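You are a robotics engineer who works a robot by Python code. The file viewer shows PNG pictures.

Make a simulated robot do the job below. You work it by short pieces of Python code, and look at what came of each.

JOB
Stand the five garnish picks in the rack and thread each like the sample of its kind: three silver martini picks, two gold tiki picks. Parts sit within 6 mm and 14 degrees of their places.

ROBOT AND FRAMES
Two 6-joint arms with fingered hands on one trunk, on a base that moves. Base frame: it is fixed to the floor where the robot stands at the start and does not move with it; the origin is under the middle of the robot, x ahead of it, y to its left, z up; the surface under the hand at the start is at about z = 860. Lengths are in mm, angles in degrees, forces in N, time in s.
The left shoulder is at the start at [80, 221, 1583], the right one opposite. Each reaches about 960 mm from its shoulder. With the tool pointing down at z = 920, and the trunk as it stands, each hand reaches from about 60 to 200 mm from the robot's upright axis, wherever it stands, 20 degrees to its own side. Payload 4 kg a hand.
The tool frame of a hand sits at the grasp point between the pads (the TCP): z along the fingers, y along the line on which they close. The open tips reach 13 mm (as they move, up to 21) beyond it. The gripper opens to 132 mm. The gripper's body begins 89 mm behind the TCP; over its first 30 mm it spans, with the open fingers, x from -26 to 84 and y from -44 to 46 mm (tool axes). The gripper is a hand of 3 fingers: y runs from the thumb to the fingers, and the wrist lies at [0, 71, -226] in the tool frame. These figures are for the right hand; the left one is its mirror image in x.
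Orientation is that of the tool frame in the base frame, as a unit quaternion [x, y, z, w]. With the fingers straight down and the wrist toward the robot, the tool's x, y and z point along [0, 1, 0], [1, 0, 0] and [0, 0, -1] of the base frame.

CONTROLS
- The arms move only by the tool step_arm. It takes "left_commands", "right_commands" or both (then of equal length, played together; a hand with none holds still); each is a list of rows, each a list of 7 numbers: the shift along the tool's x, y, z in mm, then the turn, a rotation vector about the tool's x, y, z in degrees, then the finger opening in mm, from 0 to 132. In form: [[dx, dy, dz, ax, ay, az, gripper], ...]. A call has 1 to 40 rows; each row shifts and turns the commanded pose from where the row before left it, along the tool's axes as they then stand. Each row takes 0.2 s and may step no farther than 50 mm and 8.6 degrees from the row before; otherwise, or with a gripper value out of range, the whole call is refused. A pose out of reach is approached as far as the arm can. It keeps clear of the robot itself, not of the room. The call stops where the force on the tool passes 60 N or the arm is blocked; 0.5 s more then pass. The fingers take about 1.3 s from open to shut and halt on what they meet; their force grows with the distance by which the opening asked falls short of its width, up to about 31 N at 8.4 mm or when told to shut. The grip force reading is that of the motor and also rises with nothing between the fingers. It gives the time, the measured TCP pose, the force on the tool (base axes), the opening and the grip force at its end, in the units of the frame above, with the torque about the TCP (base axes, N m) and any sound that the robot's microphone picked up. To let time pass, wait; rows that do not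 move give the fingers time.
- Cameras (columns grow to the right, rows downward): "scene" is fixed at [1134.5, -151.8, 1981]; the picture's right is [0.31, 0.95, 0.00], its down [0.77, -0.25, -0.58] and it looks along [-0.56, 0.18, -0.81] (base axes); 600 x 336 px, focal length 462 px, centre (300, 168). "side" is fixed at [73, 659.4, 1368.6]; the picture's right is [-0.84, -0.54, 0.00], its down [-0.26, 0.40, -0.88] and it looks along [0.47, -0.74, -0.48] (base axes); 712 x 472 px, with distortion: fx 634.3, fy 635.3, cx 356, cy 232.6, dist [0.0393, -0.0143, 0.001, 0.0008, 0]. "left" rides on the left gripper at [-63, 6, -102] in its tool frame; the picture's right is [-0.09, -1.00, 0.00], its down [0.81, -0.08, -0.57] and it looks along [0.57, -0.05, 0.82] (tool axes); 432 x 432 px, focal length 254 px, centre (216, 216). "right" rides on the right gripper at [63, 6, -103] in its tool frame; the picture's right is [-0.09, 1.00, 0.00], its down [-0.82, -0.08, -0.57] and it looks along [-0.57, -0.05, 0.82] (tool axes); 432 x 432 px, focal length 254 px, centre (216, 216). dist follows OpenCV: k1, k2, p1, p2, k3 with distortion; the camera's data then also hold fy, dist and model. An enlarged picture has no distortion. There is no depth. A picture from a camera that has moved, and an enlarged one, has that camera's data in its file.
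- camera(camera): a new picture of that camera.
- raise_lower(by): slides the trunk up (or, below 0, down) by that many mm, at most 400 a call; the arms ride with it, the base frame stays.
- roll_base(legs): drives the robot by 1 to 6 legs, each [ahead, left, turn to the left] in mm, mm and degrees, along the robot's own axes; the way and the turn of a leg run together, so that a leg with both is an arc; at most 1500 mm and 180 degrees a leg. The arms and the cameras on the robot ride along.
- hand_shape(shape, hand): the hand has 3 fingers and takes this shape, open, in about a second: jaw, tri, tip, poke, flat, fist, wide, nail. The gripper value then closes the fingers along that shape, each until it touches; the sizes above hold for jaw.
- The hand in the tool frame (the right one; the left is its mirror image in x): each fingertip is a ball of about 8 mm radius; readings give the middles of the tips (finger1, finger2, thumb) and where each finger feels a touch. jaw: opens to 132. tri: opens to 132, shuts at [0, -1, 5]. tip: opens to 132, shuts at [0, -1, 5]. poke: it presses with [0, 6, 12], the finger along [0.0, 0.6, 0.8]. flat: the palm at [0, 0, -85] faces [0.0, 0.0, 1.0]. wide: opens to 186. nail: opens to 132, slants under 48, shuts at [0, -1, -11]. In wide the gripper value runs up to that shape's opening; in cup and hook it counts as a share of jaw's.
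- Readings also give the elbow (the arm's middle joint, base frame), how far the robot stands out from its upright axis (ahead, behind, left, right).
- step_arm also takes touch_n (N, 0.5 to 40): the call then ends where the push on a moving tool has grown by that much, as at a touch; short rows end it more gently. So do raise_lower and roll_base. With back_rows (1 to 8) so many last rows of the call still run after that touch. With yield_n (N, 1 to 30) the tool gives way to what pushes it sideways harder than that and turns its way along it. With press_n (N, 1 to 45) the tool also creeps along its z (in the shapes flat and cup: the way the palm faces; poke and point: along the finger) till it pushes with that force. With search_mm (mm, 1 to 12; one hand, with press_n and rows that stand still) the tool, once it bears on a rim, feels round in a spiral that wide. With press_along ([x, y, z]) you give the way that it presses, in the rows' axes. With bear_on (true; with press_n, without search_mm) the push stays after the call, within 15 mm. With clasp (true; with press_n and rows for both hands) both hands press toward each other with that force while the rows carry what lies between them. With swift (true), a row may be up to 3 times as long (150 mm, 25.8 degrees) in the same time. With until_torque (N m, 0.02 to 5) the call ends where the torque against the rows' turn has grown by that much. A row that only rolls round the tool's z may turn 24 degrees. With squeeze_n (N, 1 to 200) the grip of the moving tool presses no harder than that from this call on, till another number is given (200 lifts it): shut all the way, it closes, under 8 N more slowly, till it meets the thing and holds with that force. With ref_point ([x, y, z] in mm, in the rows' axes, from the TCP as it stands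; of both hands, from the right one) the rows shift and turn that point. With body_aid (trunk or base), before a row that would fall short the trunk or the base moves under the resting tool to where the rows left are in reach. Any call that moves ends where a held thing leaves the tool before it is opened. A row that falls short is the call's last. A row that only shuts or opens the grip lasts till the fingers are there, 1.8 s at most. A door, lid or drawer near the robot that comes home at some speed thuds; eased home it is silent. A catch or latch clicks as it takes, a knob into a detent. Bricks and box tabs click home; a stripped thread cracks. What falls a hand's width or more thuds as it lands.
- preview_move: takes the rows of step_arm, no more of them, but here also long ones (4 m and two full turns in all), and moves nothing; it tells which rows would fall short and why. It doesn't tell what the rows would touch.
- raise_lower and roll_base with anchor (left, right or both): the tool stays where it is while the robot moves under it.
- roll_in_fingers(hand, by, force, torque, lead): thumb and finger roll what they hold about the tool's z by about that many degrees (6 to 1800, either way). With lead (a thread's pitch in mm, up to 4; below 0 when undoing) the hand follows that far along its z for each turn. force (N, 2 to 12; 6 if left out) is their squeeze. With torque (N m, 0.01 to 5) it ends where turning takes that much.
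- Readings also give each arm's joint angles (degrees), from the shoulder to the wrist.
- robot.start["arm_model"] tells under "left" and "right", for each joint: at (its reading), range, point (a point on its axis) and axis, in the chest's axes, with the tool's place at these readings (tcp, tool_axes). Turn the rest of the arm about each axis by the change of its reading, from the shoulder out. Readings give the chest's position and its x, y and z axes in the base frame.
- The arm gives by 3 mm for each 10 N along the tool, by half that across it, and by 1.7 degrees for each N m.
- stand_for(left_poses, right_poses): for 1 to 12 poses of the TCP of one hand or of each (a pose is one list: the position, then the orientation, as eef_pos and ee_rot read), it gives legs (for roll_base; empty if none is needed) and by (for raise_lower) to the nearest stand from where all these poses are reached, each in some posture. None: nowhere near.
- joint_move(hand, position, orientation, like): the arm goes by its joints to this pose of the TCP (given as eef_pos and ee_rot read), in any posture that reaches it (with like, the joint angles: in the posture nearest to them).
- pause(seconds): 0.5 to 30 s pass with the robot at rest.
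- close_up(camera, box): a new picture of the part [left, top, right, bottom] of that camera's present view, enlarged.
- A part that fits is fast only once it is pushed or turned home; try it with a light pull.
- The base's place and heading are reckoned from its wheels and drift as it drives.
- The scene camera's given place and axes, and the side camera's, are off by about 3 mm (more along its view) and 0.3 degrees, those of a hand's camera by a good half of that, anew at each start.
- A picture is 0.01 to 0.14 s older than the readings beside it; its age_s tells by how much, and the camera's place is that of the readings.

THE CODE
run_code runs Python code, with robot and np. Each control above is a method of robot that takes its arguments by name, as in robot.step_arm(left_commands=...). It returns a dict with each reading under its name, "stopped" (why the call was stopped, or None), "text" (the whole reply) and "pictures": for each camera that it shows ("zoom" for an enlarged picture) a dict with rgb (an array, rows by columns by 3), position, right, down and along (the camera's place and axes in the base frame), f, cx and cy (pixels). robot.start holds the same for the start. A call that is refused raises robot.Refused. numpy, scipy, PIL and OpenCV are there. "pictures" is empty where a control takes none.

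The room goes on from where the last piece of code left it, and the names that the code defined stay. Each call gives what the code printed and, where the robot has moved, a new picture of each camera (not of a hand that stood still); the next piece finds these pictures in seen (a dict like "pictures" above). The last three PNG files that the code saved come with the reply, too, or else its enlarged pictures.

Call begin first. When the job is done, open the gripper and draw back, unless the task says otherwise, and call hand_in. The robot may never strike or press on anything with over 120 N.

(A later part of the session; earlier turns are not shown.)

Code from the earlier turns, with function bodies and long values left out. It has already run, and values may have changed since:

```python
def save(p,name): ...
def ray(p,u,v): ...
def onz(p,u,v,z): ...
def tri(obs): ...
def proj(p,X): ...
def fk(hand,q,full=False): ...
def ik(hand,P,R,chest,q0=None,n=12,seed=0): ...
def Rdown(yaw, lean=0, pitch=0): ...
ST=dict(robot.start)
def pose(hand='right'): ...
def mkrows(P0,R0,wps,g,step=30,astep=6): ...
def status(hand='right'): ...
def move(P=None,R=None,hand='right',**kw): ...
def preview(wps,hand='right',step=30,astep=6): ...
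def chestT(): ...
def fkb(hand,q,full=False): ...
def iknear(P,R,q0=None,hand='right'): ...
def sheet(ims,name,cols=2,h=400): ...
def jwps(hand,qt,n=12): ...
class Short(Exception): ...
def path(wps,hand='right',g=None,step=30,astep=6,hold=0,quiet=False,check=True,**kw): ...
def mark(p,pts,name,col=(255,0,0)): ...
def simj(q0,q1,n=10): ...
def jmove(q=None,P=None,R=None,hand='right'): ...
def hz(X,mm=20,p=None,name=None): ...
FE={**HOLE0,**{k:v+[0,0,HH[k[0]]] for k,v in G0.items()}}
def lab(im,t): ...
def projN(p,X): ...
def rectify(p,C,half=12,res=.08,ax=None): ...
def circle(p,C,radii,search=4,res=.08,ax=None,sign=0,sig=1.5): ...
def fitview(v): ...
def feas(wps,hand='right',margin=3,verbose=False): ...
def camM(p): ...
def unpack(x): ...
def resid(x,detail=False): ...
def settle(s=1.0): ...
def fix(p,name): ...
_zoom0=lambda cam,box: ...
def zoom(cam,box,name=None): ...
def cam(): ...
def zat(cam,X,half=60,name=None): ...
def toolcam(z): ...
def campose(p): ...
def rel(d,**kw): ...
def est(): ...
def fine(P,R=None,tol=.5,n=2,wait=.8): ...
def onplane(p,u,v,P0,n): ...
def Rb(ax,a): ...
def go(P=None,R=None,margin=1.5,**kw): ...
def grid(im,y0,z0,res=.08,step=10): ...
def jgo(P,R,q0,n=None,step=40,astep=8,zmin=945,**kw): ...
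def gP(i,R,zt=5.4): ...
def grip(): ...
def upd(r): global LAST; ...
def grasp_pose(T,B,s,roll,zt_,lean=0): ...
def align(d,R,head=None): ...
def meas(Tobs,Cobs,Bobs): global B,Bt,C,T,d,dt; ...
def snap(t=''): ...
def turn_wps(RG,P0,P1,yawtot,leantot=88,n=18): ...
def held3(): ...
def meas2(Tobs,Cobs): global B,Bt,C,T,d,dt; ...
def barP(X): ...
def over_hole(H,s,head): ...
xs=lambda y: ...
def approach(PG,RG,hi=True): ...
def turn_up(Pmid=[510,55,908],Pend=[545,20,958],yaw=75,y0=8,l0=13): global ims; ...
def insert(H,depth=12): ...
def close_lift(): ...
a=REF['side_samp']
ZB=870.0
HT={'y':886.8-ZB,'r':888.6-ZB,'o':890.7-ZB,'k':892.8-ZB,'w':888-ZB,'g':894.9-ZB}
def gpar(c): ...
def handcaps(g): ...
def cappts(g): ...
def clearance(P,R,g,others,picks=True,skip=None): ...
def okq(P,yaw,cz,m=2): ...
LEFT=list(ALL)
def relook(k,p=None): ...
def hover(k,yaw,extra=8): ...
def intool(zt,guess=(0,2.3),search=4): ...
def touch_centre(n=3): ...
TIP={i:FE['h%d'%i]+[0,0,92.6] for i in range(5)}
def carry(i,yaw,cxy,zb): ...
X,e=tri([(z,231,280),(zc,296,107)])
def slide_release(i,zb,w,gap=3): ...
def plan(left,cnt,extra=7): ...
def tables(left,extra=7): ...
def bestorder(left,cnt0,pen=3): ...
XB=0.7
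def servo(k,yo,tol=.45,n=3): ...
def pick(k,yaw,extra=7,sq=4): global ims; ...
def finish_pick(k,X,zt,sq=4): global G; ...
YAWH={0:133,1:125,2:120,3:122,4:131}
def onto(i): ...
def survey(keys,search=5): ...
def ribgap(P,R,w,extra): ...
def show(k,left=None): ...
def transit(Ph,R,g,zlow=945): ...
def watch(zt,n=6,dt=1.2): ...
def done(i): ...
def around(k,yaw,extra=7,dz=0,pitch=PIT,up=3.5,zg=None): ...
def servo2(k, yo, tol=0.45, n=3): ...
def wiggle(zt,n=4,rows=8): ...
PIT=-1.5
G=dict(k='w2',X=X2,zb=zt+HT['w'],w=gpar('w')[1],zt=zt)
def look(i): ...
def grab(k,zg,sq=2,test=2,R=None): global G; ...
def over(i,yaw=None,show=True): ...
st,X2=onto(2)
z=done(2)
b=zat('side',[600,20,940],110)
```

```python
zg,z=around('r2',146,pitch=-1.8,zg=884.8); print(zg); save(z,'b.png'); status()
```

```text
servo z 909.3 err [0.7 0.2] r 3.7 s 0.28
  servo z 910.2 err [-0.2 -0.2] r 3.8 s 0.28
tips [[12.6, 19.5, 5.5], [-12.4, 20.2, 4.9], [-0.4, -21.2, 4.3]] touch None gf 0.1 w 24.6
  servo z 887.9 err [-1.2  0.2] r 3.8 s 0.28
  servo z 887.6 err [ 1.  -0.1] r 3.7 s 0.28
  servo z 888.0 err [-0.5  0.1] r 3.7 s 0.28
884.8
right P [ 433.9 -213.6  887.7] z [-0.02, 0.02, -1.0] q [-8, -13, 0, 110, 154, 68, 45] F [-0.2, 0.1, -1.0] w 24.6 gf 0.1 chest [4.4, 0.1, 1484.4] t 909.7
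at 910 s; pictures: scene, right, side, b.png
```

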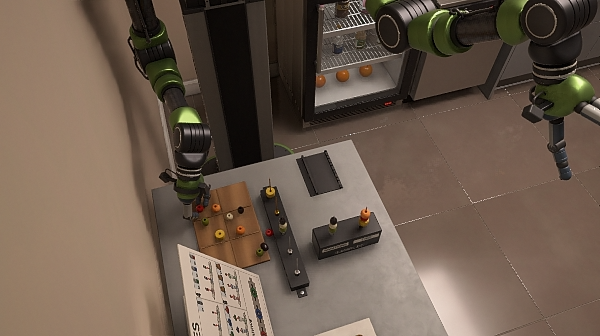

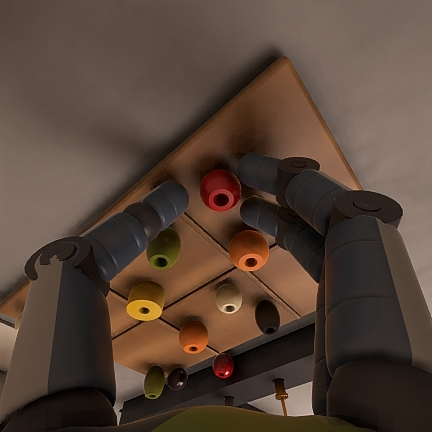

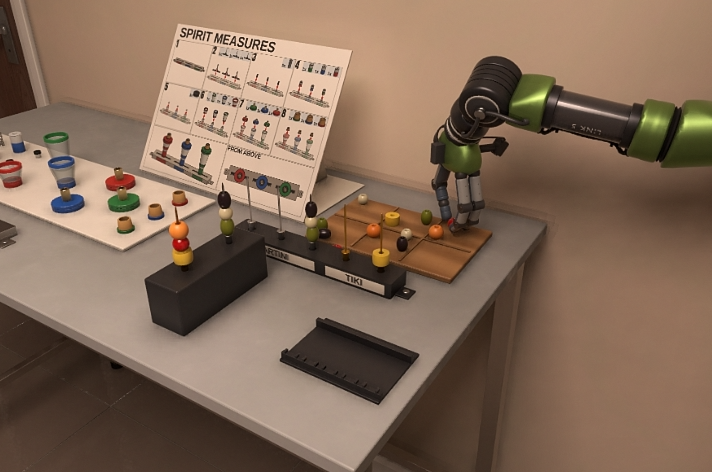

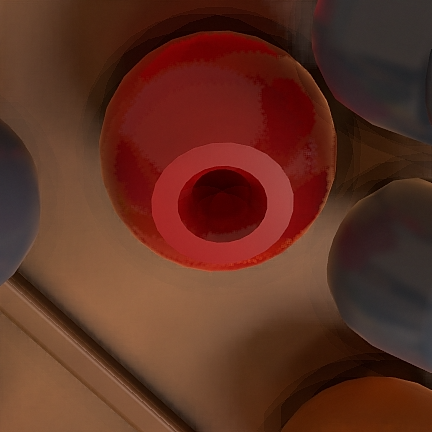

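```python
def grab(k,zg,sq=2,test=2,R=None,touch=False):
    global G
    P=pose()[0]; Pe=est()[0]
    move(P+[0,0,zg-Pe[2]],R,step=1.5,quiet=True); settle(.5)
    Pe=est()[0]
    for j in range(3):
        if LAST.get('right_touch') is None and (touch or (Pe[2]-zg>.8 and j==0)):
            rel([0,0,min(zg-Pe[2],-.9)],quiet=True); settle(.5); Pe=est()[0]
    zt=Pe[2]-FE[k][2]; X0,_,_,_,z0=intool(zt); print('  at',Pe,'touch',LAST.get('right_touch'),ST['right_wrist_force'],X0)
    move(g=0,squeeze_n=sq,quiet=True); settle(.8); X1,_,_,_,z1=intool(zt); print('  shut',X1)
    rel([0,0,3.5],step=1.5,quiet=True); grip()
    ims=[z0['rgb'],z1['rgb']]+wiggle(zt,test)[-1:]; sheet(ims,'a.png',cols=3,h=300)
    X2=intool(zt)[0]
    dz=np.clip((X2[0]-XB)/.66/2,-1.2,1.2); zt+=dz; X3=intool(zt)[0]
    G=dict(k=k,X=X3,zb=zt+HT[k[0]],w=gpar(k[0])[1],zt=zt,pitch=float(np.degrees(np.arcsin(-pose()[1][2,1]))),off=np.clip((X0-X1)*.35,-.7,.7))
    print('  G',G)
    assert held3() and np.abs(X2-X1).max()<1.2
grab('r2',884.8,test=5,touch=True)
```

```text
at [ 433.5 -212.9  885.2] touch [None, None, [1.4, -23.4, 13.7]] [-0.1, 0.6, 3.0] [ 1.2  3.3 -3.3]
  shut [ 0.8  1.9 -3.3]
tips [[12.3, 13.1, 4.9], [-12.1, 15.0, 5.2], [-1.0, -16.5, 4.7]] touch [[8.5, 8.2, 5.6], [-6.0, 11.2, 5.8], [-0.9, -7.9, 6.0]] gf 1.8 w 12.6
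  t 1.7 [0.8 2.2] s 0.28 z 889.5 w 12.6 gf 1.8 True
  t 3.6 [0.8 2.2] s 0.28 z 889.6 w 12.6 gf 1.5 True
  t 5.6 [0.8 2.2] s 0.28 z 889.5 w 12.6 gf 1.5 True
  t 7.9 [0.8 2.2] s 0.28 z 889.0 w 12.6 gf 1.7 True
  t 9.6 [0.8 2.2] s 0.28 z 889.3 w 12.6 gf 2.2 True
  G {'k': 'r2', 'X': array([ 0.8,  2.2, -3.2]), 'zb': np.float64(15.416040136533393), 'w': np.float64(17.830919862656238), 'zt': np.float64(-3.183959863466629), 'pitch': -1.7310160269107635, 'off': array([0.1, 0.5, 0. ])}
at 924 s; pictures: scene, right, side, a.png
```

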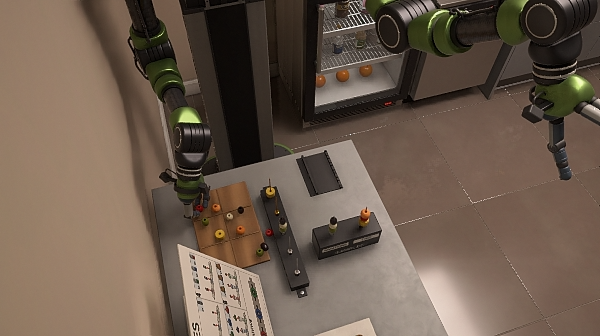

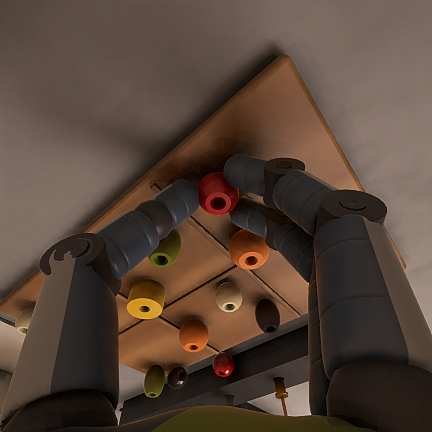

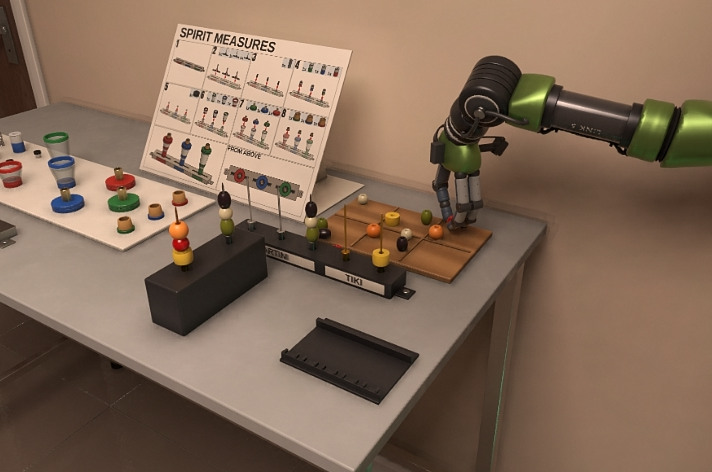

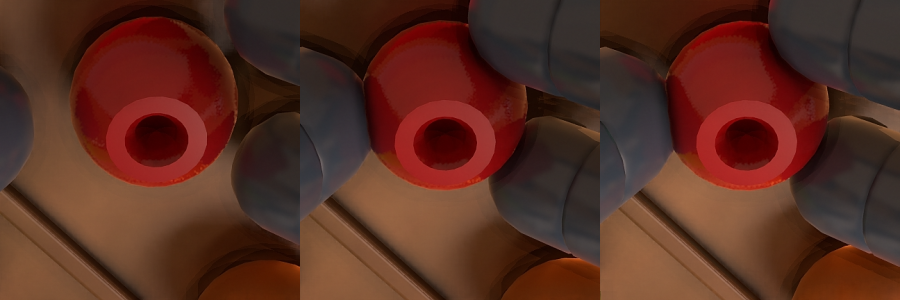

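```python
over(0)
```

```text
STOPPED: stopped in row 19 (right hand): the held thing left the tool; the commanded pose is now the measured one
clock: 929.4
left_eef_pos: [875.0, 418.8, 1412.1]
left_ee_rot: [0.52, 0.664, 0.423, 0.33]
left_wrist_force: [-0.3, 0.1, -0.9]
left_torque: [-0.01, 0.03, 0.02]
left_gripper_width: 132.0
left_grasp_force: 0.2
left_shape: jaw
left_fingertips: [[-12.5, 74.2, 5.3], [11.7, 73.7, 4.6], [-0.5, -74.8, 3.8]]
left_joint angles: [14.0, 67.1, 0.0, 64.9, -0.1, -106.9, -0.1]
left_elbow: [427.5, 309.4, 1372.5]
right_eef_pos: [453.3, -56.2, 1003.8]
right_ee_rot: [-0.357, 0.934, 0.011, -0.007]
right_wrist_force: [-0.2, 0.2, 1.1]
right_torque: [0.03, -0.02, -0.01]
right_gripper_width: 0.3
right_grasp_force: 0.1
right_shape: jaw
right_fingertips: [[12.1, 8.7, 5.6], [-11.4, 10.0, 5.2], [-0.1, -9.3, 4.4]]
right_joint angles: [-32.9, 4.4, 0.0, 112.2, 140.3, 105.3, 66.3]
right_elbow: [135.4, -187.0, 1116.6]
right joints allow a turn about the tool's z of: [10.0, -40.0]
trunk travel left (down, up): [-737.0, 103.0]
robot x, y, heading: [2.7, -1.3, -0.0]
stands out: [924.0, 290.0, 449.0, 319.0]
chest position: [4.3, 0.6, 1484.1]
chest axes: [[1.0, 0.0, -0.0031], [0.0, 1.0, -0.0008], [0.0031, 0.0008, 1.0]]
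heard: thud
stopped in row 19 (right hand): the held thing left the tool; the commanded pose is now the measured one
Traceback (most recent call last):
  File "code144", line 1, in <module>
    over(0)
    ~~~~^^^
  File "code139", line 6, in over
    path(wps[:1],step=7,quiet=True); path(wps[1:3],step=12,astep=3,quiet=True); path(wps[3:],step=4,quiet=True)
                                     ~~~~^^^^^^^^^^^^^^^^^^^^^^^^^^^^^^^^^^^^^
  File "code11", line 21, in path
    print(r['text']); raise Short('off by %.1f'%e)
                      ^^^^^^^^^^^^^^^^^^^^^^^^^^^^
Short: off by 39.7
at 930 s; pictures: scene, right, side
```

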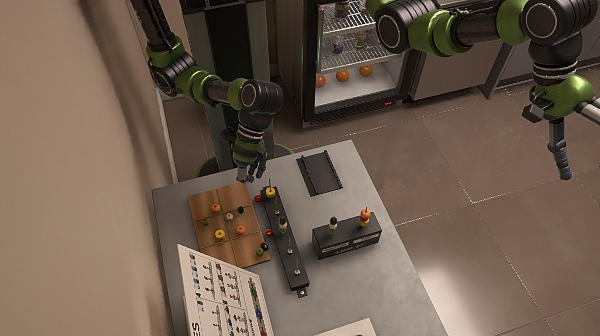

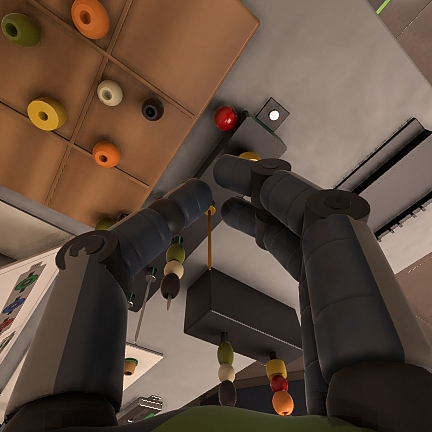

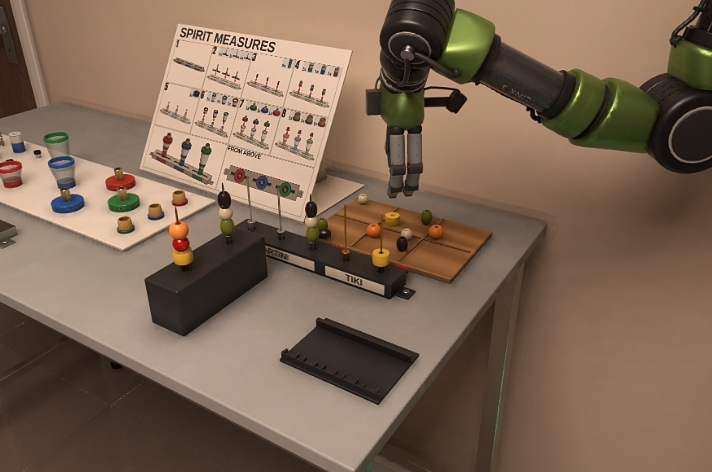

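```python
move(g=70,quiet=True); settle(1)
p=cam(); 
B=survey(['k1','w1','o1','o2','y2','g3'],3)
X=onz(p,np.array([226,118]),871); print(X)
a=hz(X,25,p); b=zat('scene',X,18); sheet([a['rgb'],b['rgb']],'a.png',cols=2,h=400)
```

```text
k1 [1.4 0.2 0. ] 0.28 | w1 [1.3 0.4 0. ] 0.25 | o1 [1.6 0.4 0. ] 0.26 | y2 [1.5 0.3 0. ] 0.28 | 
Traceback (most recent call last):
  File "code145", line 4, in <module>
    X=onz(p,np.array([226,118]),871); print(X)
TypeError: onz() missing 1 required positional argument: 'z'
at 932 s; pictures: scene, right, side, 1607_zoom.png, 1608_zoom.png, 1609_zoom.png
```

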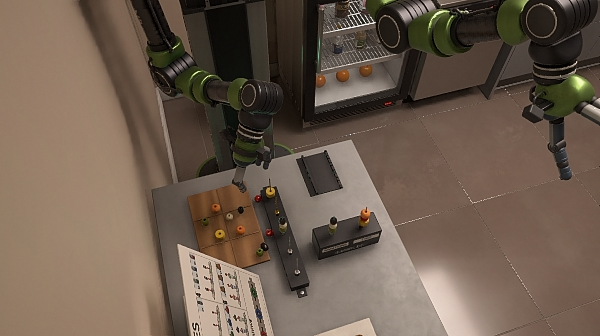

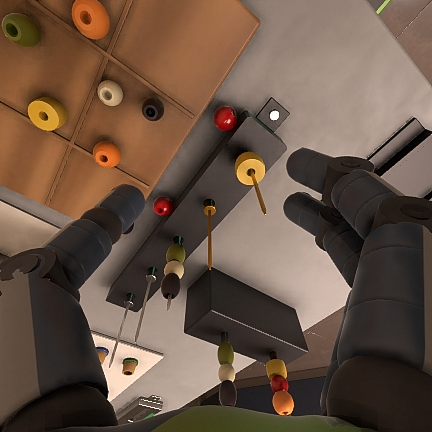

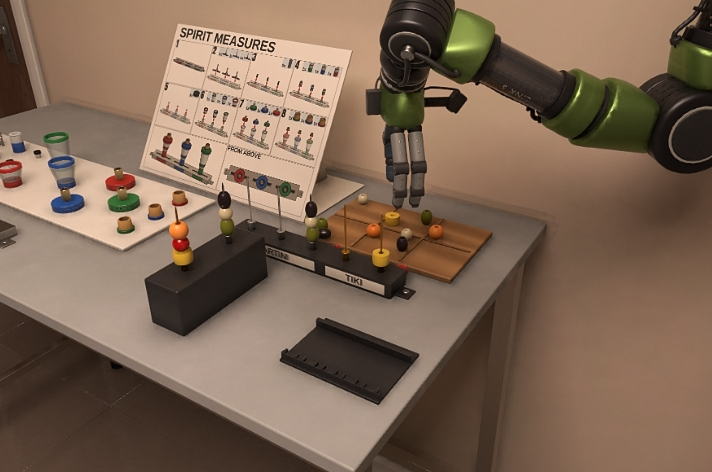

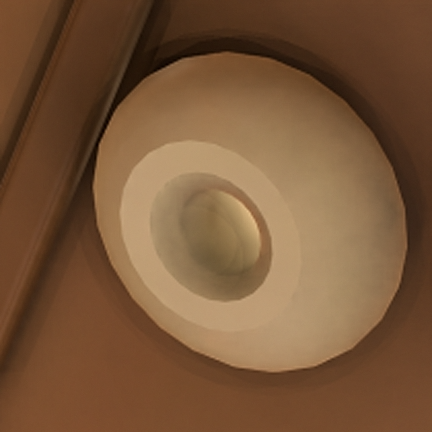

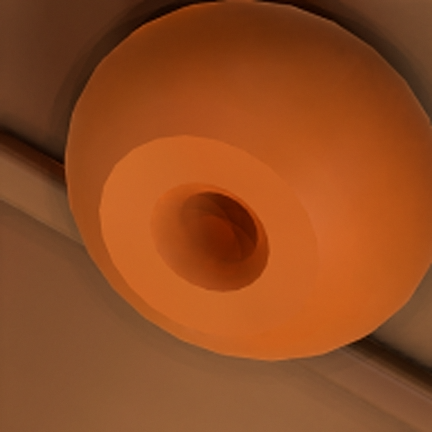

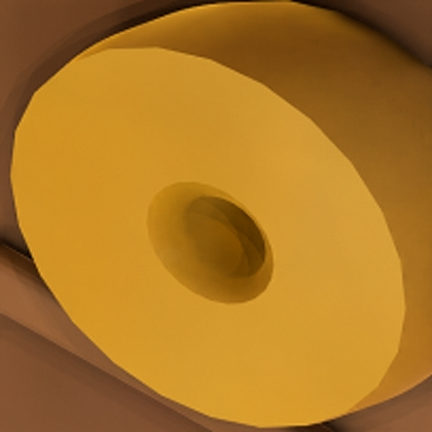

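```python
X=onz(p,226,118,871); print(X)
a=hz(X,22,p); b=zat('scene',X,18); c=hz(FE['r1']-[0,0,8],22,p); sheet([a['rgb'],b['rgb'],c['rgb']],'a.png',cols=3,h=400)
```

```text
[441.1 -49.9 871. ]
at 932 s; pictures: none, as the robot has not moved
```

View a.png

```text
The path a.png is not an absolute path, it should start with `/`. Maybe you meant /a.png?
```

```python
import os; print(os.getcwd())
a=hz(X,22,p); b=zat('scene',X,18); c=hz(FE['r1']-[0,0,8],22,p); sheet([a['rgb'],b['rgb'],c['rgb']],'d.png',cols=3,h=400)
```

```text
/workdir/runs/start0
at 932 s; pictures: none, as the robot has not moved
```

View /workdir/runs/start0/d.png

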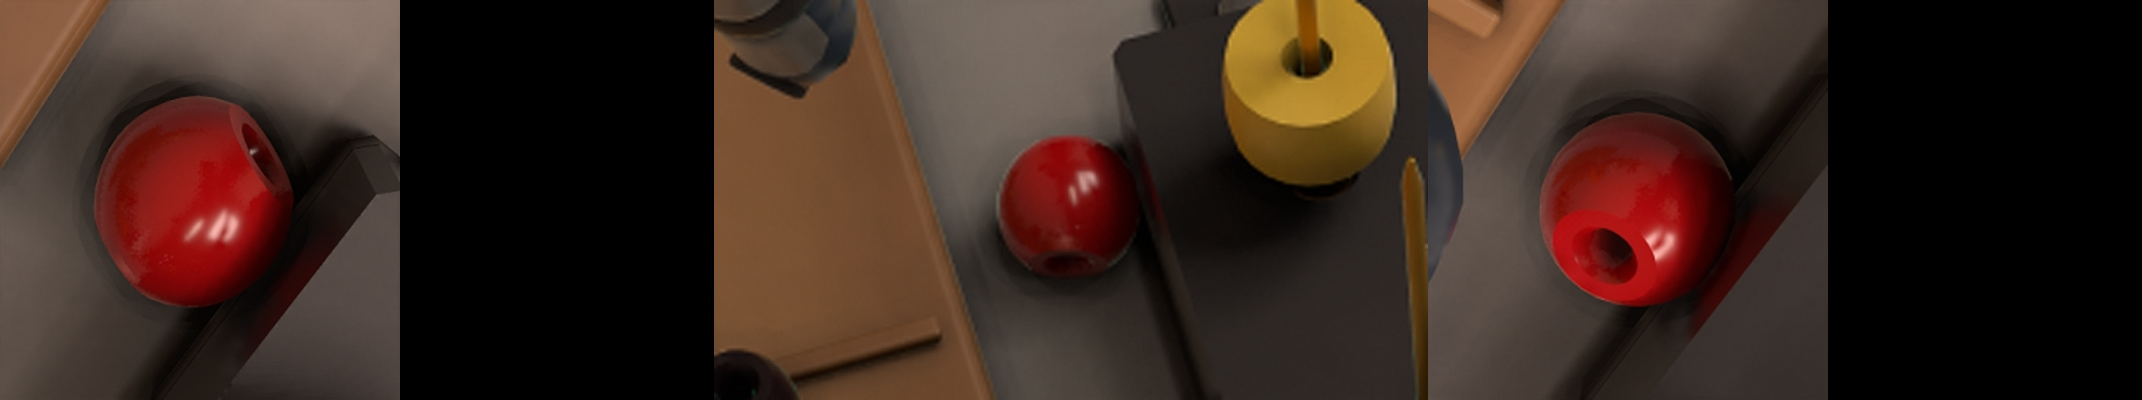

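```python
FE['r2']=np.array([441,-50.5,880.]); TB=tables(LEFT)
for k in LEFT: show(k)
print(LEFT)
```

```text
y2: 80:0o1/r-2  85:2o1/r-2  90:1o1/r-2  115:0o1/r-1  120:2o1/r-1  125:4o1/r-2  130:5w1/r-2  135:6w1/r-2  140:8w1/r-2  145:8w1/r-2  150:6w1/r-2  155:5w1/r-2  160:5w1/r-2  
g1: 
g3: 80:7o2/r0  85:6o2/r-1  90:4o2/r-2  95:2o2/r-1  135:2o2/r-2  
r2: 135:2fix/r-1  140:3fix/r-2  145:5fix/r-1  150:6fix/r-2  155:5fix/r-2  160:5fix/r-1  
r1: 
w1: 165:0k1/r-2  
w3: 70:5fix/r38  75:3fix/r38  80:2fix/r40  85:2fix/r41  90:1fix/r42  95:1fix/r41  100:1fix/r40  105:2fix/r39  110:3fix/r38  115:4fix/r37  120:5fix/r36  125:7fix/r36  130:9fix/r35  135:11fix/r35  140:8fix/r35  145:6fix/r36  150:3fix/r36  155:1fix/r37  
o2: 90:7w1/r-2  95:9w1/r-2  100:10g3/r-2  105:7g3/r-2  110:5g3/r-1  115:2g3/r-1  120:0g3/r-2  150:1g3/r-2  155:3g3/r-1  160:5g3/r-1  165:8g3/r-2  
o1: 85:2y2/r1  90:2y2/r0  95:3y2/r-2  100:4y2/r-2  105:6y2/r-0  110:7y2/r-1  115:10y2/r-1  120:12y2/r-2  125:13k1/r-2  130:11k1/r-1  135:9k1/r-2  140:7k1/r-2  145:7k1/r-2  150:7k1/r-1  155:7k1/r-2  160:8w1/r-1  165:5w1/r-0  170:4w1/r0  
k2: 
k1: 140:2w1/r-2  145:4w1/r-2  150:6w1/r-2  155:8w1/r-2  160:9w1/r-1  165:11o1/r-2  170:11o1/r-2  
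['y2', 'g1', 'g3', 'r2', 'r1', 'w1', 'w3', 'o2', 'o1', 'k2', 'k1']
at 932 s; pictures: none, as the robot has not moved
```

```python
zg,z=around('o2',97,pitch=-1.8,zg=888.2,up=2); save(z,'b.png')
grab('o2',888.2,test=1)
```

```text
servo z 911.8 err [0.7 1.3] r 3.7 s 0.28
  servo z 912.1 err [-0.3 -0.2] r 3.7 s 0.28
tips [[12.3, 22.8, 5.2], [-12.6, 21.7, 5.6], [-0.1, -23.0, 3.9]] touch None gf 0.0 w 28.7
  servo z 890.9 err [0.2 0.2] r 3.8 s 0.26
  at [ 443.1 -173.   888. ] touch None [-0.5, 0.0, 0.4] [ 0.4  3.3 -2.8]
  shut [ 1.   2.2 -2.8]
tips [[11.7, 14.0, 4.5], [-12.2, 16.6, 4.6], [-0.1, -16.7, 4.2]] touch [[6.4, 8.7, 6.7], [-7.0, 11.2, 5.7], [-0.2, -8.6, 6.4]] gf 2.1 w 14.6
  t 1.8 [0.9 2.3] s 0.26 z 891.2 w 14.6 gf 1.9 True
  G {'k': 'o2', 'X': array([ 0.8,  2.3, -2.6]), 'zb': np.float64(18.070282541651334), 'w': np.float64(20.997272501841024), 'zt': np.float64(-2.6297174583487126), 'pitch': -1.837243675044577, 'off': array([-0.2,  0.4,  0. ])}
at 947 s; pictures: scene, right, side, b.png, a.png
```

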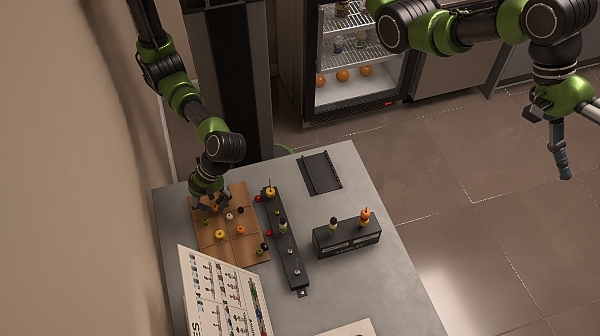

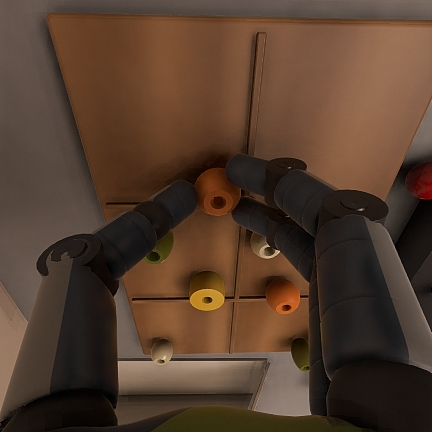

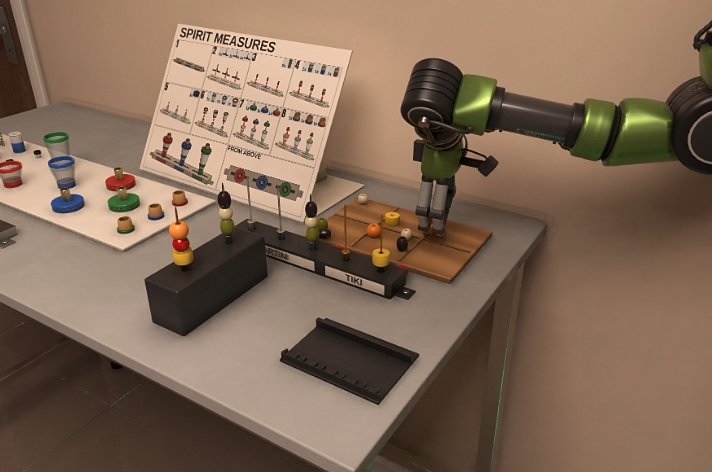

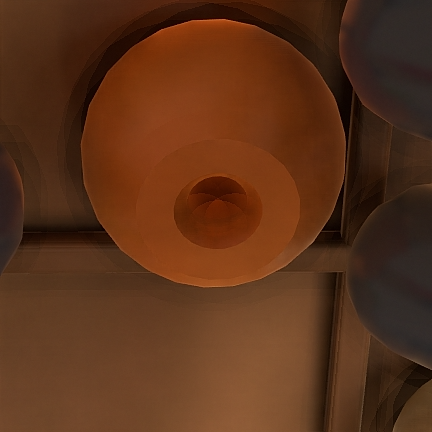

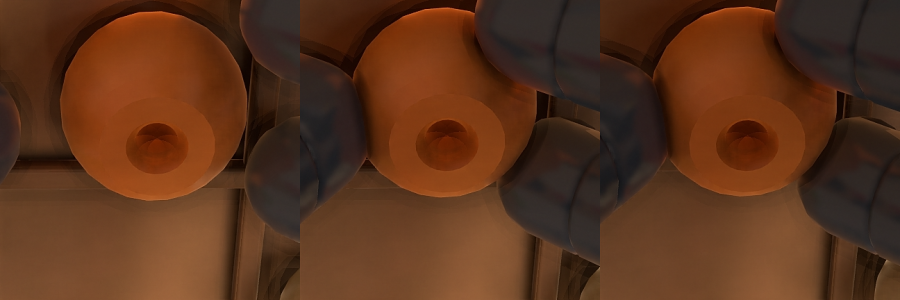

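```python
def chk(tag=''):
    X,r_,s,im,z=intool(G['zt']); print(tag,'t %.1f'%ST['clock'],'[%.2f %.2f]'%tuple(X[:2]),'s %.2f'%s,'z %.1f'%pose()[0][2],'w',ST['right_gripper_width'],ST['right_fingertips'],held3()); 
    if not held3() or np.abs(X-G['X']).max()>2: save(z,'c.png'); raise Short('slipping')
    return X
chk('start')
move([418,-185,893],step=3,quiet=True); chk('slow -x')
move([418,-115,893],step=4,quiet=True); chk('20mm/s +y')
move([418,-200,893],step=12,quiet=True); chk('60mm/s -y')
move([418,-115,893],step=12,quiet=True); chk('60mm/s +y')
move([418,-200,893],step=4,quiet=True); chk('20mm/s -y')
move(None,Rdown(125,0,-1.8),astep=3,quiet=True); chk('yaw +')
move(None,Rdown(100,0,-1.8),astep=3,quiet=True); chk('yaw -')
```

```text
start t 946.8 [0.76 2.18] s 0.28 z 891.2 w 14.6 [[11.7, 14.0, 4.5], [-12.2, 16.6, 4.6], [-0.1, -16.7, 4.2]] True
slow -x t 949.1 [0.76 2.18] s 0.27 z 893.9 w 14.6 [[11.7, 14.0, 4.5], [-12.2, 16.6, 4.6], [-0.1, -16.7, 4.2]] True
20mm/s +y t 953.1 [0.76 2.18] s 0.27 z 891.5 w 14.6 [[11.7, 14.0, 4.5], [-12.2, 16.6, 4.6], [-0.1, -16.7, 4.2]] True
60mm/s -y t 955.2 [0.76 2.18] s 0.26 z 892.9 w 14.6 [[11.7, 14.0, 4.5], [-12.2, 16.6, 4.6], [-0.1, -16.7, 4.2]] True
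60mm/s +y t 957.1 [0.76 2.26] s 0.27 z 893.2 w 14.6 [[11.7, 14.0, 4.5], [-12.2, 16.6, 4.6], [-0.1, -16.7, 4.2]] True
20mm/s -y t 961.7 [0.76 2.26] s 0.26 z 892.3 w 14.6 [[11.7, 14.0, 4.5], [-12.2, 16.6, 4.6], [-0.1, -16.7, 4.2]] True
yaw + t 964.7 [0.76 2.26] s 0.28 z 891.8 w 14.6 [[11.7, 14.0, 4.5], [-12.2, 16.6, 4.6], [-0.1, -16.7, 4.2]] True
yaw - t 967.1 [0.68 2.26] s 0.26 z 891.3 w 14.6 [[11.7, 14.0, 4.5], [-12.2, 16.6, 4.6], [0.1, -16.8, 4.5]] True
at 967 s; pictures: scene, right, side, 1655_zoom.png, 1657_zoom.png, 1659_zoom.png
```

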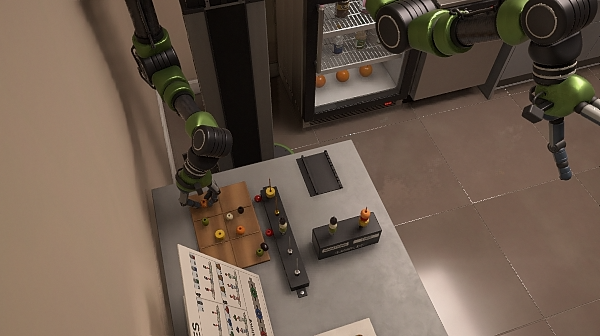

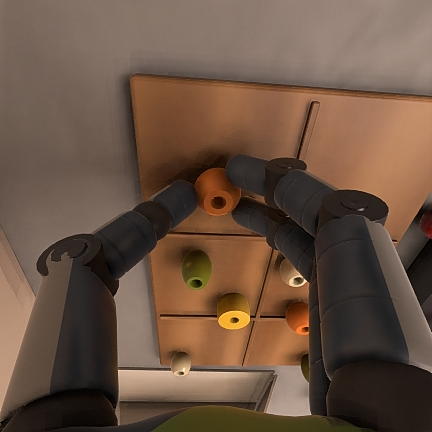

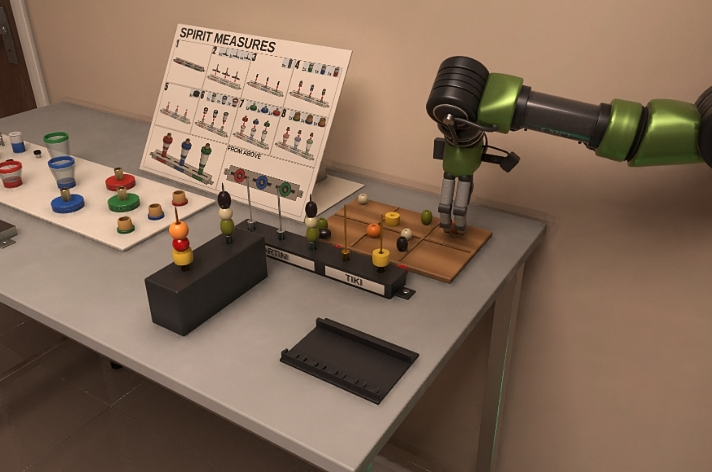

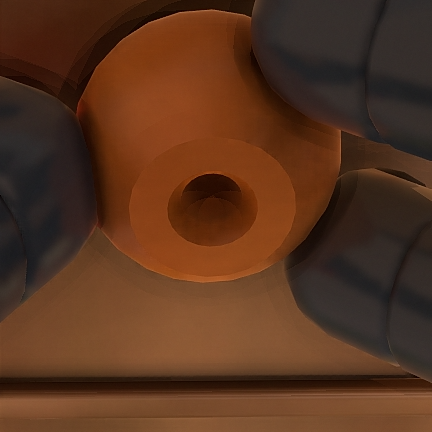

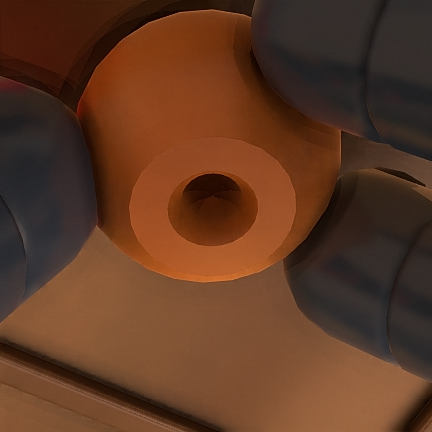

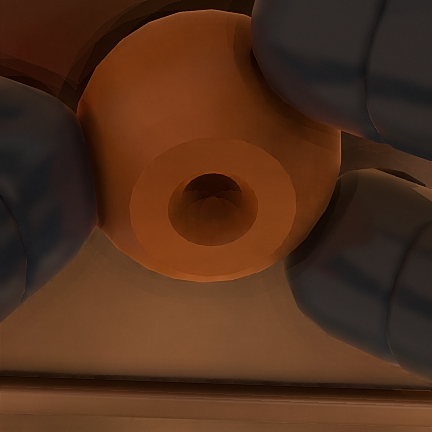

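```python
def setdown(zs=ZB,open_extra=8,up=935):
    k=G['k']; Pe,Re,p=est(); X=intool(G['zt'])[0]
    tz=zs+G['zb']-.3
    rel([0,0,tz-Pe[2]],step=1,quiet=True); settle(.5); Pe,Re,p=est(); print('  down at',Pe,'want',tz,ST['right_wrist_force'],intool(G['zt'])[0])
    move(g=G['w']+open_extra,quiet=True); settle(.5)
    FE[k]=np.r_[(Pe+Re@X)[:2],zs+HT[k[0]]]
    P=pose()[0]; move([P[0],P[1],up],None,step=8,quiet=True); settle(.5)
    B=survey([k],3)
    if k in B: FE[k]=B[k]
    print('  now',k,FE[k])
setdown()
TB=tables(LEFT)
for k in LEFT: show(k)
zg,z=around('y2',142,pitch=-1.8,zg=888.3,up=2); save(z,'b.png')
grab('y2',888.3,sq=3,test=1)
```

```text
down at [ 420.2 -200.6  888.3] want 887.7702825416513 [0.4, 1.0, 0.8] [ 0.8  2.3 -2.6]
o2 [0.4 0.5 0. ] 0.28 | 
  now o2 [ 419.6 -198.   890.7]
y2: 80:0o1/r-2  85:2o1/r-2  90:1o1/r-2  115:0o1/r-1  120:2o1/r-1  125:4o1/r-2  130:5w1/r-2  135:6w1/r-2  140:8w1/r-2  145:8w1/r-2  150:6w1/r-2  155:5w1/r-2  160:5w1/r-2  
g1: 
g3: 80:11y2/r0  85:13y2/r-1  90:15y2/r-2  95:16w1/r-1  100:15w1/r-1  105:14w1/r-0  110:14w1/r-0  115:15w1/r0  120:14o2/r0  125:11o2/r-1  130:9o2/r-2  135:7o2/r-2  140:5o2/r-1  145:4o2/r-2  150:4o2/r-1  155:4o2/r-1  160:4o2/r-1  
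r2: 135:2fix/r-1  140:3fix/r-2  145:5fix/r-1  150:6fix/r-2  155:5fix/r-2  160:5fix/r-1  
r1: 
w1: 165:0k1/r-2  
w3: 70:5fix/r38  75:3fix/r38  80:2fix/r40  85:2fix/r41  90:1fix/r42  95:1fix/r41  100:1fix/r40  105:2fix/r39  110:3fix/r38  115:4fix/r37  120:5fix/r36  125:7fix/r36  130:9fix/r35  135:11fix/r35  140:8fix/r35  145:6fix/r36  150:3fix/r36  155:1fix/r37  
o2: 90:34g3/r19  95:36g3/r18  100:36g3/r16  105:33g3/r15  110:31g3/r14  115:29g3/r14  120:26g3/r13  125:24g3/r13  130:21g3/r13  135:18g3/r13  140:15g3/r13  145:13g3/r13  150:10g3/r12  155:8g3/r11  160:6g3/r10  165:5g3/r10  
o1: 85:2y2/r1  90:2y2/r0  95:3y2/r-2  100:4y2/r-2  105:6y2/r-0  110:7y2/r-1  115:10y2/r-1  120:12y2/r-2  125:13k1/r-2  130:11k1/r-1  135:9k1/r-2  140:7k1/r-2  145:7k1/r-2  150:7k1/r-1  155:7k1/r-2  160:8w1/r-1  165:5w1/r-0  170:4w1/r0  
k2: 
k1: 140:2w1/r-2  145:4w1/r-2  150:6w1/r-2  155:8w1/r-2  160:9w1/r-1  165:11o1/r-2  170:11o1/r-2  
  servo z 907.2 err [0.2 0.2] r 3.7 s 0.28
tips [[11.8, 21.2, 6.2], [-12.3, 23.6, 6.0], [0.2, -22.6, 3.2]] touch None gf 0.0 w 28.2
  servo z 890.8 err [-0.5  0.9] r 3.7 s 0.28
  servo z 891.4 err [0.2 0.7] r 3.7 s 0.28
  servo z 891.4 err [0.3 0.1] r 3.8 s 0.28
  at [ 527.9 -177.5  888.5] touch [None, None, [2.9, -24.7, 15.0]] [0.5, 0.4, 1.2] [0.7 2.3 1.7]
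  shut [0.1 1.6 1.7]
tips [[12.9, 15.4, 4.5], [-12.2, 16.5, 5.0], [-0.3, -17.5, 4.0]] touch [[6.5, 9.3, 5.3], [-6.6, 10.6, 5.9], [-0.1, -9.8, 5.3]] gf 2.9 w 16.4
  t 1.9 [0.1 1.6] s 0.28 z 891.1 w 16.4 gf 2.9 True
  G {'k': 'y2', 'X': array([0.4, 1.6, 1.3]), 'zb': np.float64(18.098646150566253), 'w': np.float64(22.333687939614087), 'zt': np.float64(1.298646150566297), 'pitch': -1.9475098644414135, 'off': array([0.2, 0.3, 0. ])}
at 988 s; pictures: scene, right, side, b.png, a.png
```

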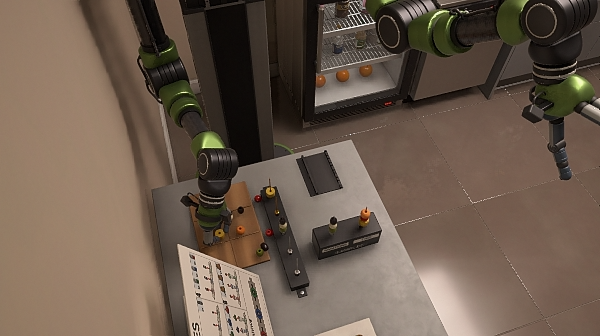

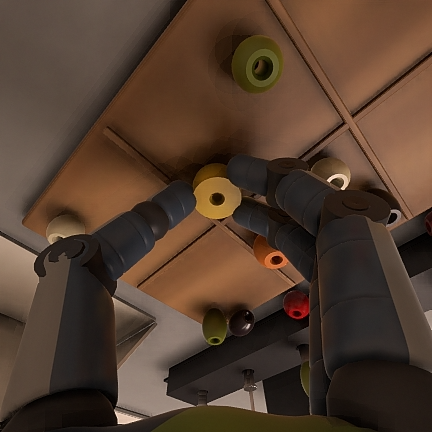

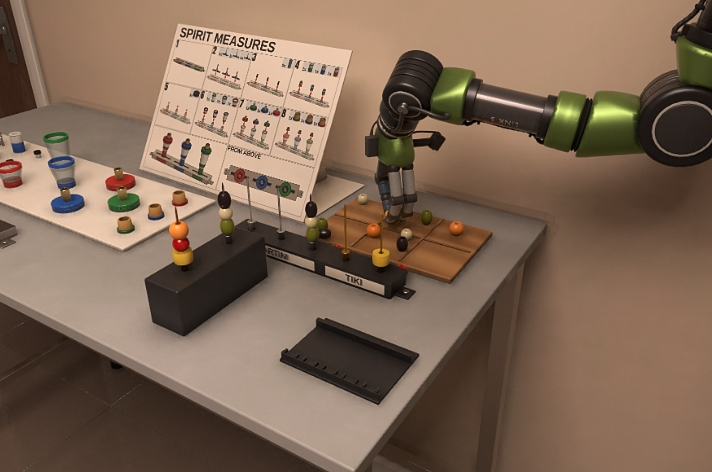

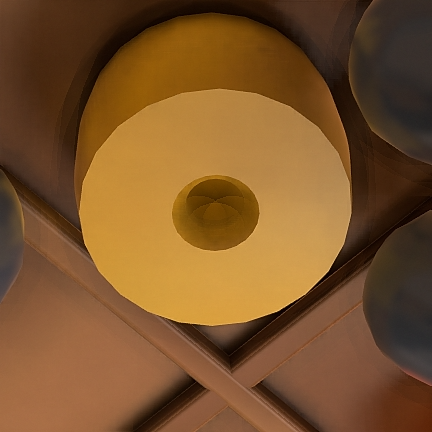

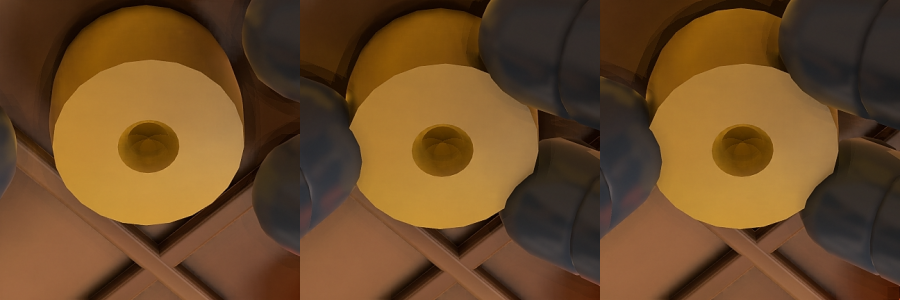

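```python
go([520,-197,892.5],Rdown(120,0,-1.8),step=4,astep=3,quiet=True); chk('moved')
setdown(up=915)
TB=tables(LEFT); show('y2')
```

```text
moved t 990.1 [0.44 1.70] s 0.28 z 892.6 w 16.4 [[12.9, 15.4, 4.5], [-12.2, 16.5, 5.0], [-0.3, -17.5, 4.0]] True
  down at [ 521.2 -197.6  887.9] want 887.7986461505664 [-0.7, -0.1, 0.1] [0.4 1.6 1.3]
y2 [-0.3  1.   0. ] 0.28 | 
  now y2 [ 519.7 -195.3  886.8]
y2: 80:19o1/r3  85:19o1/r4  90:17w1/r6  95:16w1/r7  100:14w1/r9  105:14w1/r10  110:14w1/r9  115:14w1/r7  120:13g3/r5  125:11g3/r3  130:9g3/r2  135:7g3/r0  140:5g3/r-1  145:2g3/r-2
at 995 s; pictures: scene, right, side, 1708_zoom.png, 1712_zoom.png, 1718_zoom.png
```

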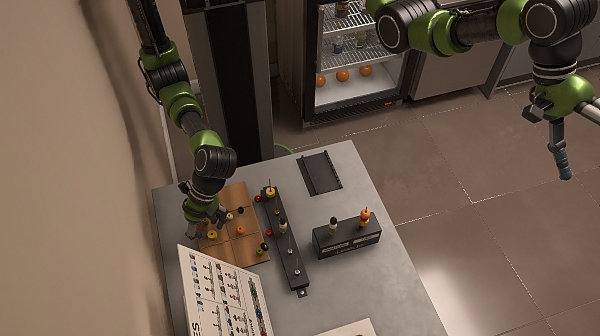

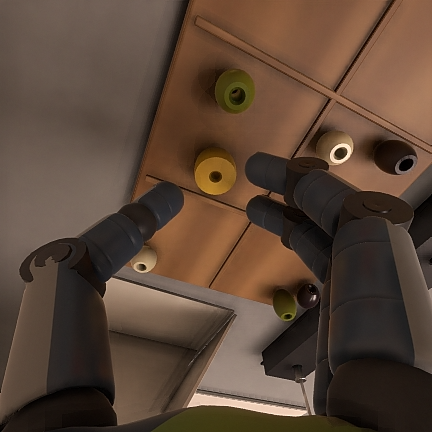

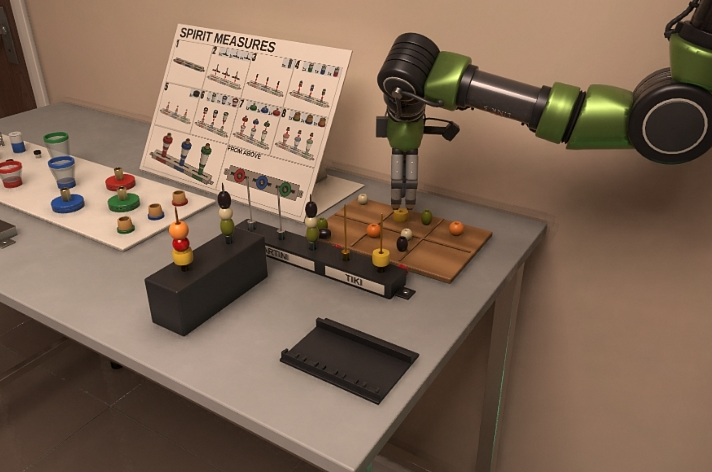

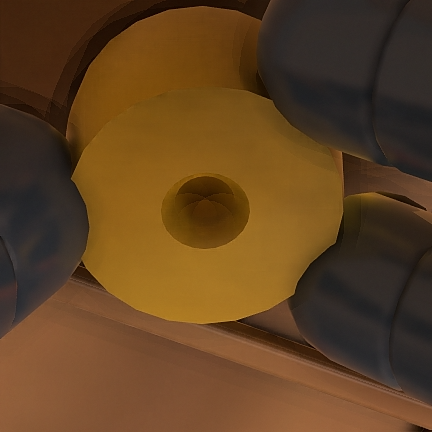

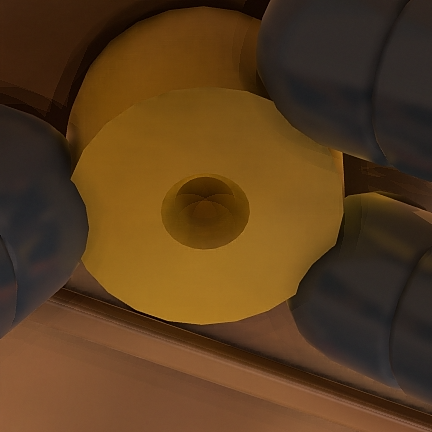

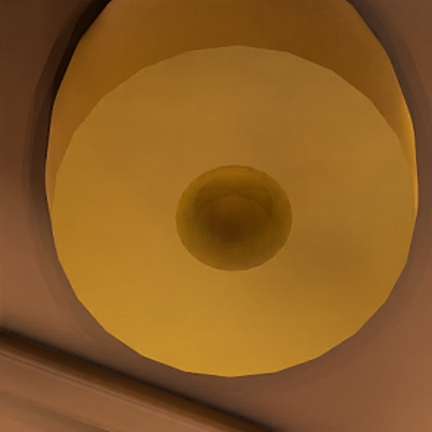

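```python
def over(i,yaw=None,show=True,step=10):
    X=G['X']; R=Rdown(yaw or YAWH[i],0,G.get('pitch',PIT)); P=pose()[0]; H=HT[G['k'][0]]; off=np.array(G.get('off',[0,0,0]))
    Pt=TIP[i]+[0,0,3+H]-R@(X+off); zc=Pt[2]+7
    M=[min(max(P[0],440),590),min(max(P[1],-150),-100),zc]
    wps=[([P[0],P[1],925],None),(M,Rdown(130,0,PIT)),([Pt[0],Pt[1],zc],R),(Pt,R)]
    assert feas(wps,margin=1)
    path(wps[:1],step=7,quiet=True); chk('  up')
    path(wps[1:2],step=step,astep=3,quiet=True); chk('  high')
    path(wps[2:3],step=step,astep=3,quiet=True); chk('  across')
    path(wps[3:],step=4,quiet=True); X2=chk('  over')
    Pt=TIP[i]+[0,0,3+H]-R@((X+X2)/2+off)
    Pe,Re,p=fine(Pt,None,tol=.8,n=2,wait=.6); print('  aim',Pt,'at',Pe)
    if show: look(i)
zg,z=around('y2',105,pitch=-1.8,zg=885.5)
grab('y2',885.5,sq=3,test=1)
over(1)
```

```text
servo z 907.2 err [-0.8 -0.6] r 3.7 s 0.28
  servo z 908.2 err [0.1 0.6] r 3.8 s 0.28
tips [[11.6, 22.3, 4.7], [-12.0, 21.5, 5.4], [0.2, -23.7, 4.0]] touch None gf 0.2 w 29.3
  servo z 889.2 err [0.6 1.4] r 3.8 s 0.28
  servo z 888.6 err [-0.4 -0.7] r 3.8 s 0.28
  servo z 888.4 err [0.3 0.4] r 3.8 s 0.28
  at [ 521.7 -197.9  885.6] touch None [-0.8, -0.4, 0.7] [ 0.4  2.4 -1.2]
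  shut [-0.   2.  -1.2]
tips [[12.3, 16.0, 5.4], [-11.8, 15.7, 4.6], [-0.1, -17.8, 3.9]] touch [[7.0, 11.5, 5.0], [-8.7, 10.5, 5.3], [0.4, -10.4, 3.5]] gf 2.7 w 18.3
  t 2.0 [-0.  2.] s 0.27 z 888.1 w 18.3 gf 3.4 True
  G {'k': 'y2', 'X': array([ 0.3,  2.1, -1.7]), 'zb': np.float64(15.060755372813277), 'w': np.float64(22.333687939614087), 'zt': np.float64(-1.739244627186677), 'pitch': -1.962404865669313, 'off': array([0.2, 0.1, 0. ])}
  up t 1012.3 [0.28 2.02] s 0.28 z 925.5 w 18.3 [[12.3, 16.0, 5.4], [-11.8, 15.7, 4.6], [-0.1, -17.8, 3.9]] True
  high t 1014.7 [0.20 2.10] s 0.28 z 1003.1 w 18.3 [[12.3, 16.0, 5.4], [-11.8, 15.7, 4.6], [-0.1, -17.8, 3.9]] True
  across t 1018.6 [0.20 2.10] s 0.28 z 1004.4 w 18.3 [[12.3, 16.0, 5.4], [-11.8, 15.7, 4.6], [-0.1, -17.8, 3.9]] True
  over t 1019.5 [0.28 2.02] s 0.28 z 995.8 w 18.3 [[12.3, 16.0, 5.4], [-11.8, 15.7, 4.6], [-0.1, -17.8, 3.9]] True
  aim [517.  -17.  996.4] at [517.  -16.9 995.1]
at 1022 s; pictures: scene, right, side, a.png, b.png
```

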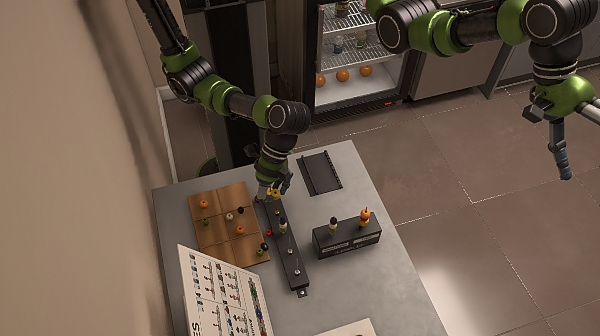

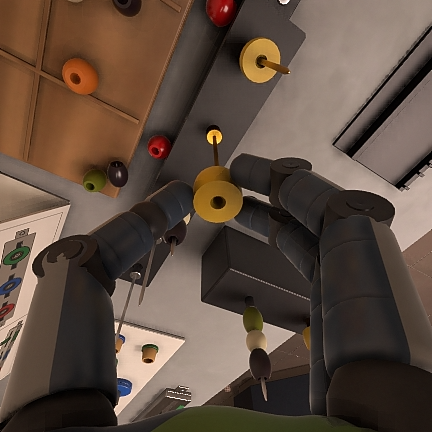

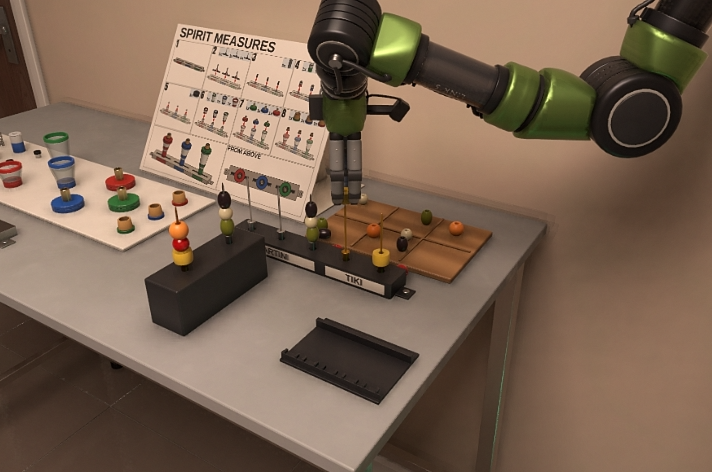

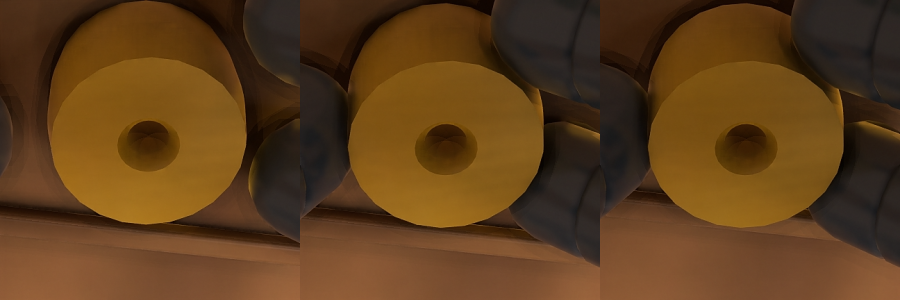

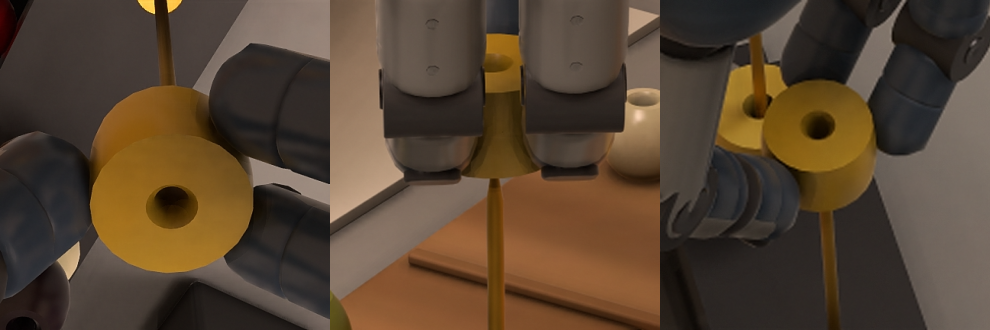

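```python
st,X2=onto(1); print(st); status()
```

```text
tips [[12.3, 16.0, 5.4], [-11.8, 15.7, 4.6], [-0.1, -17.8, 3.9]] touch [[5.6, 12.1, 5.5], [-8.1, 11.2, 5.1], [1.0, -11.8, 4.0]] gf 3.4 w 18.3
  in tool after [ 0.2  2.  -1.7] s 0.27
None
right P [517.1 -16.7 968.3] z [-0.02, 0.03, -1.0] q [-33, 15, 0, 93, 141, 102, 77] F [0.2, 0.0, -0.3] w 18.3 gf 3.4 chest [5.0, 0.7, 1484.0] t 1026.7
at 1027 s; pictures: scene, right, side, c.png
```

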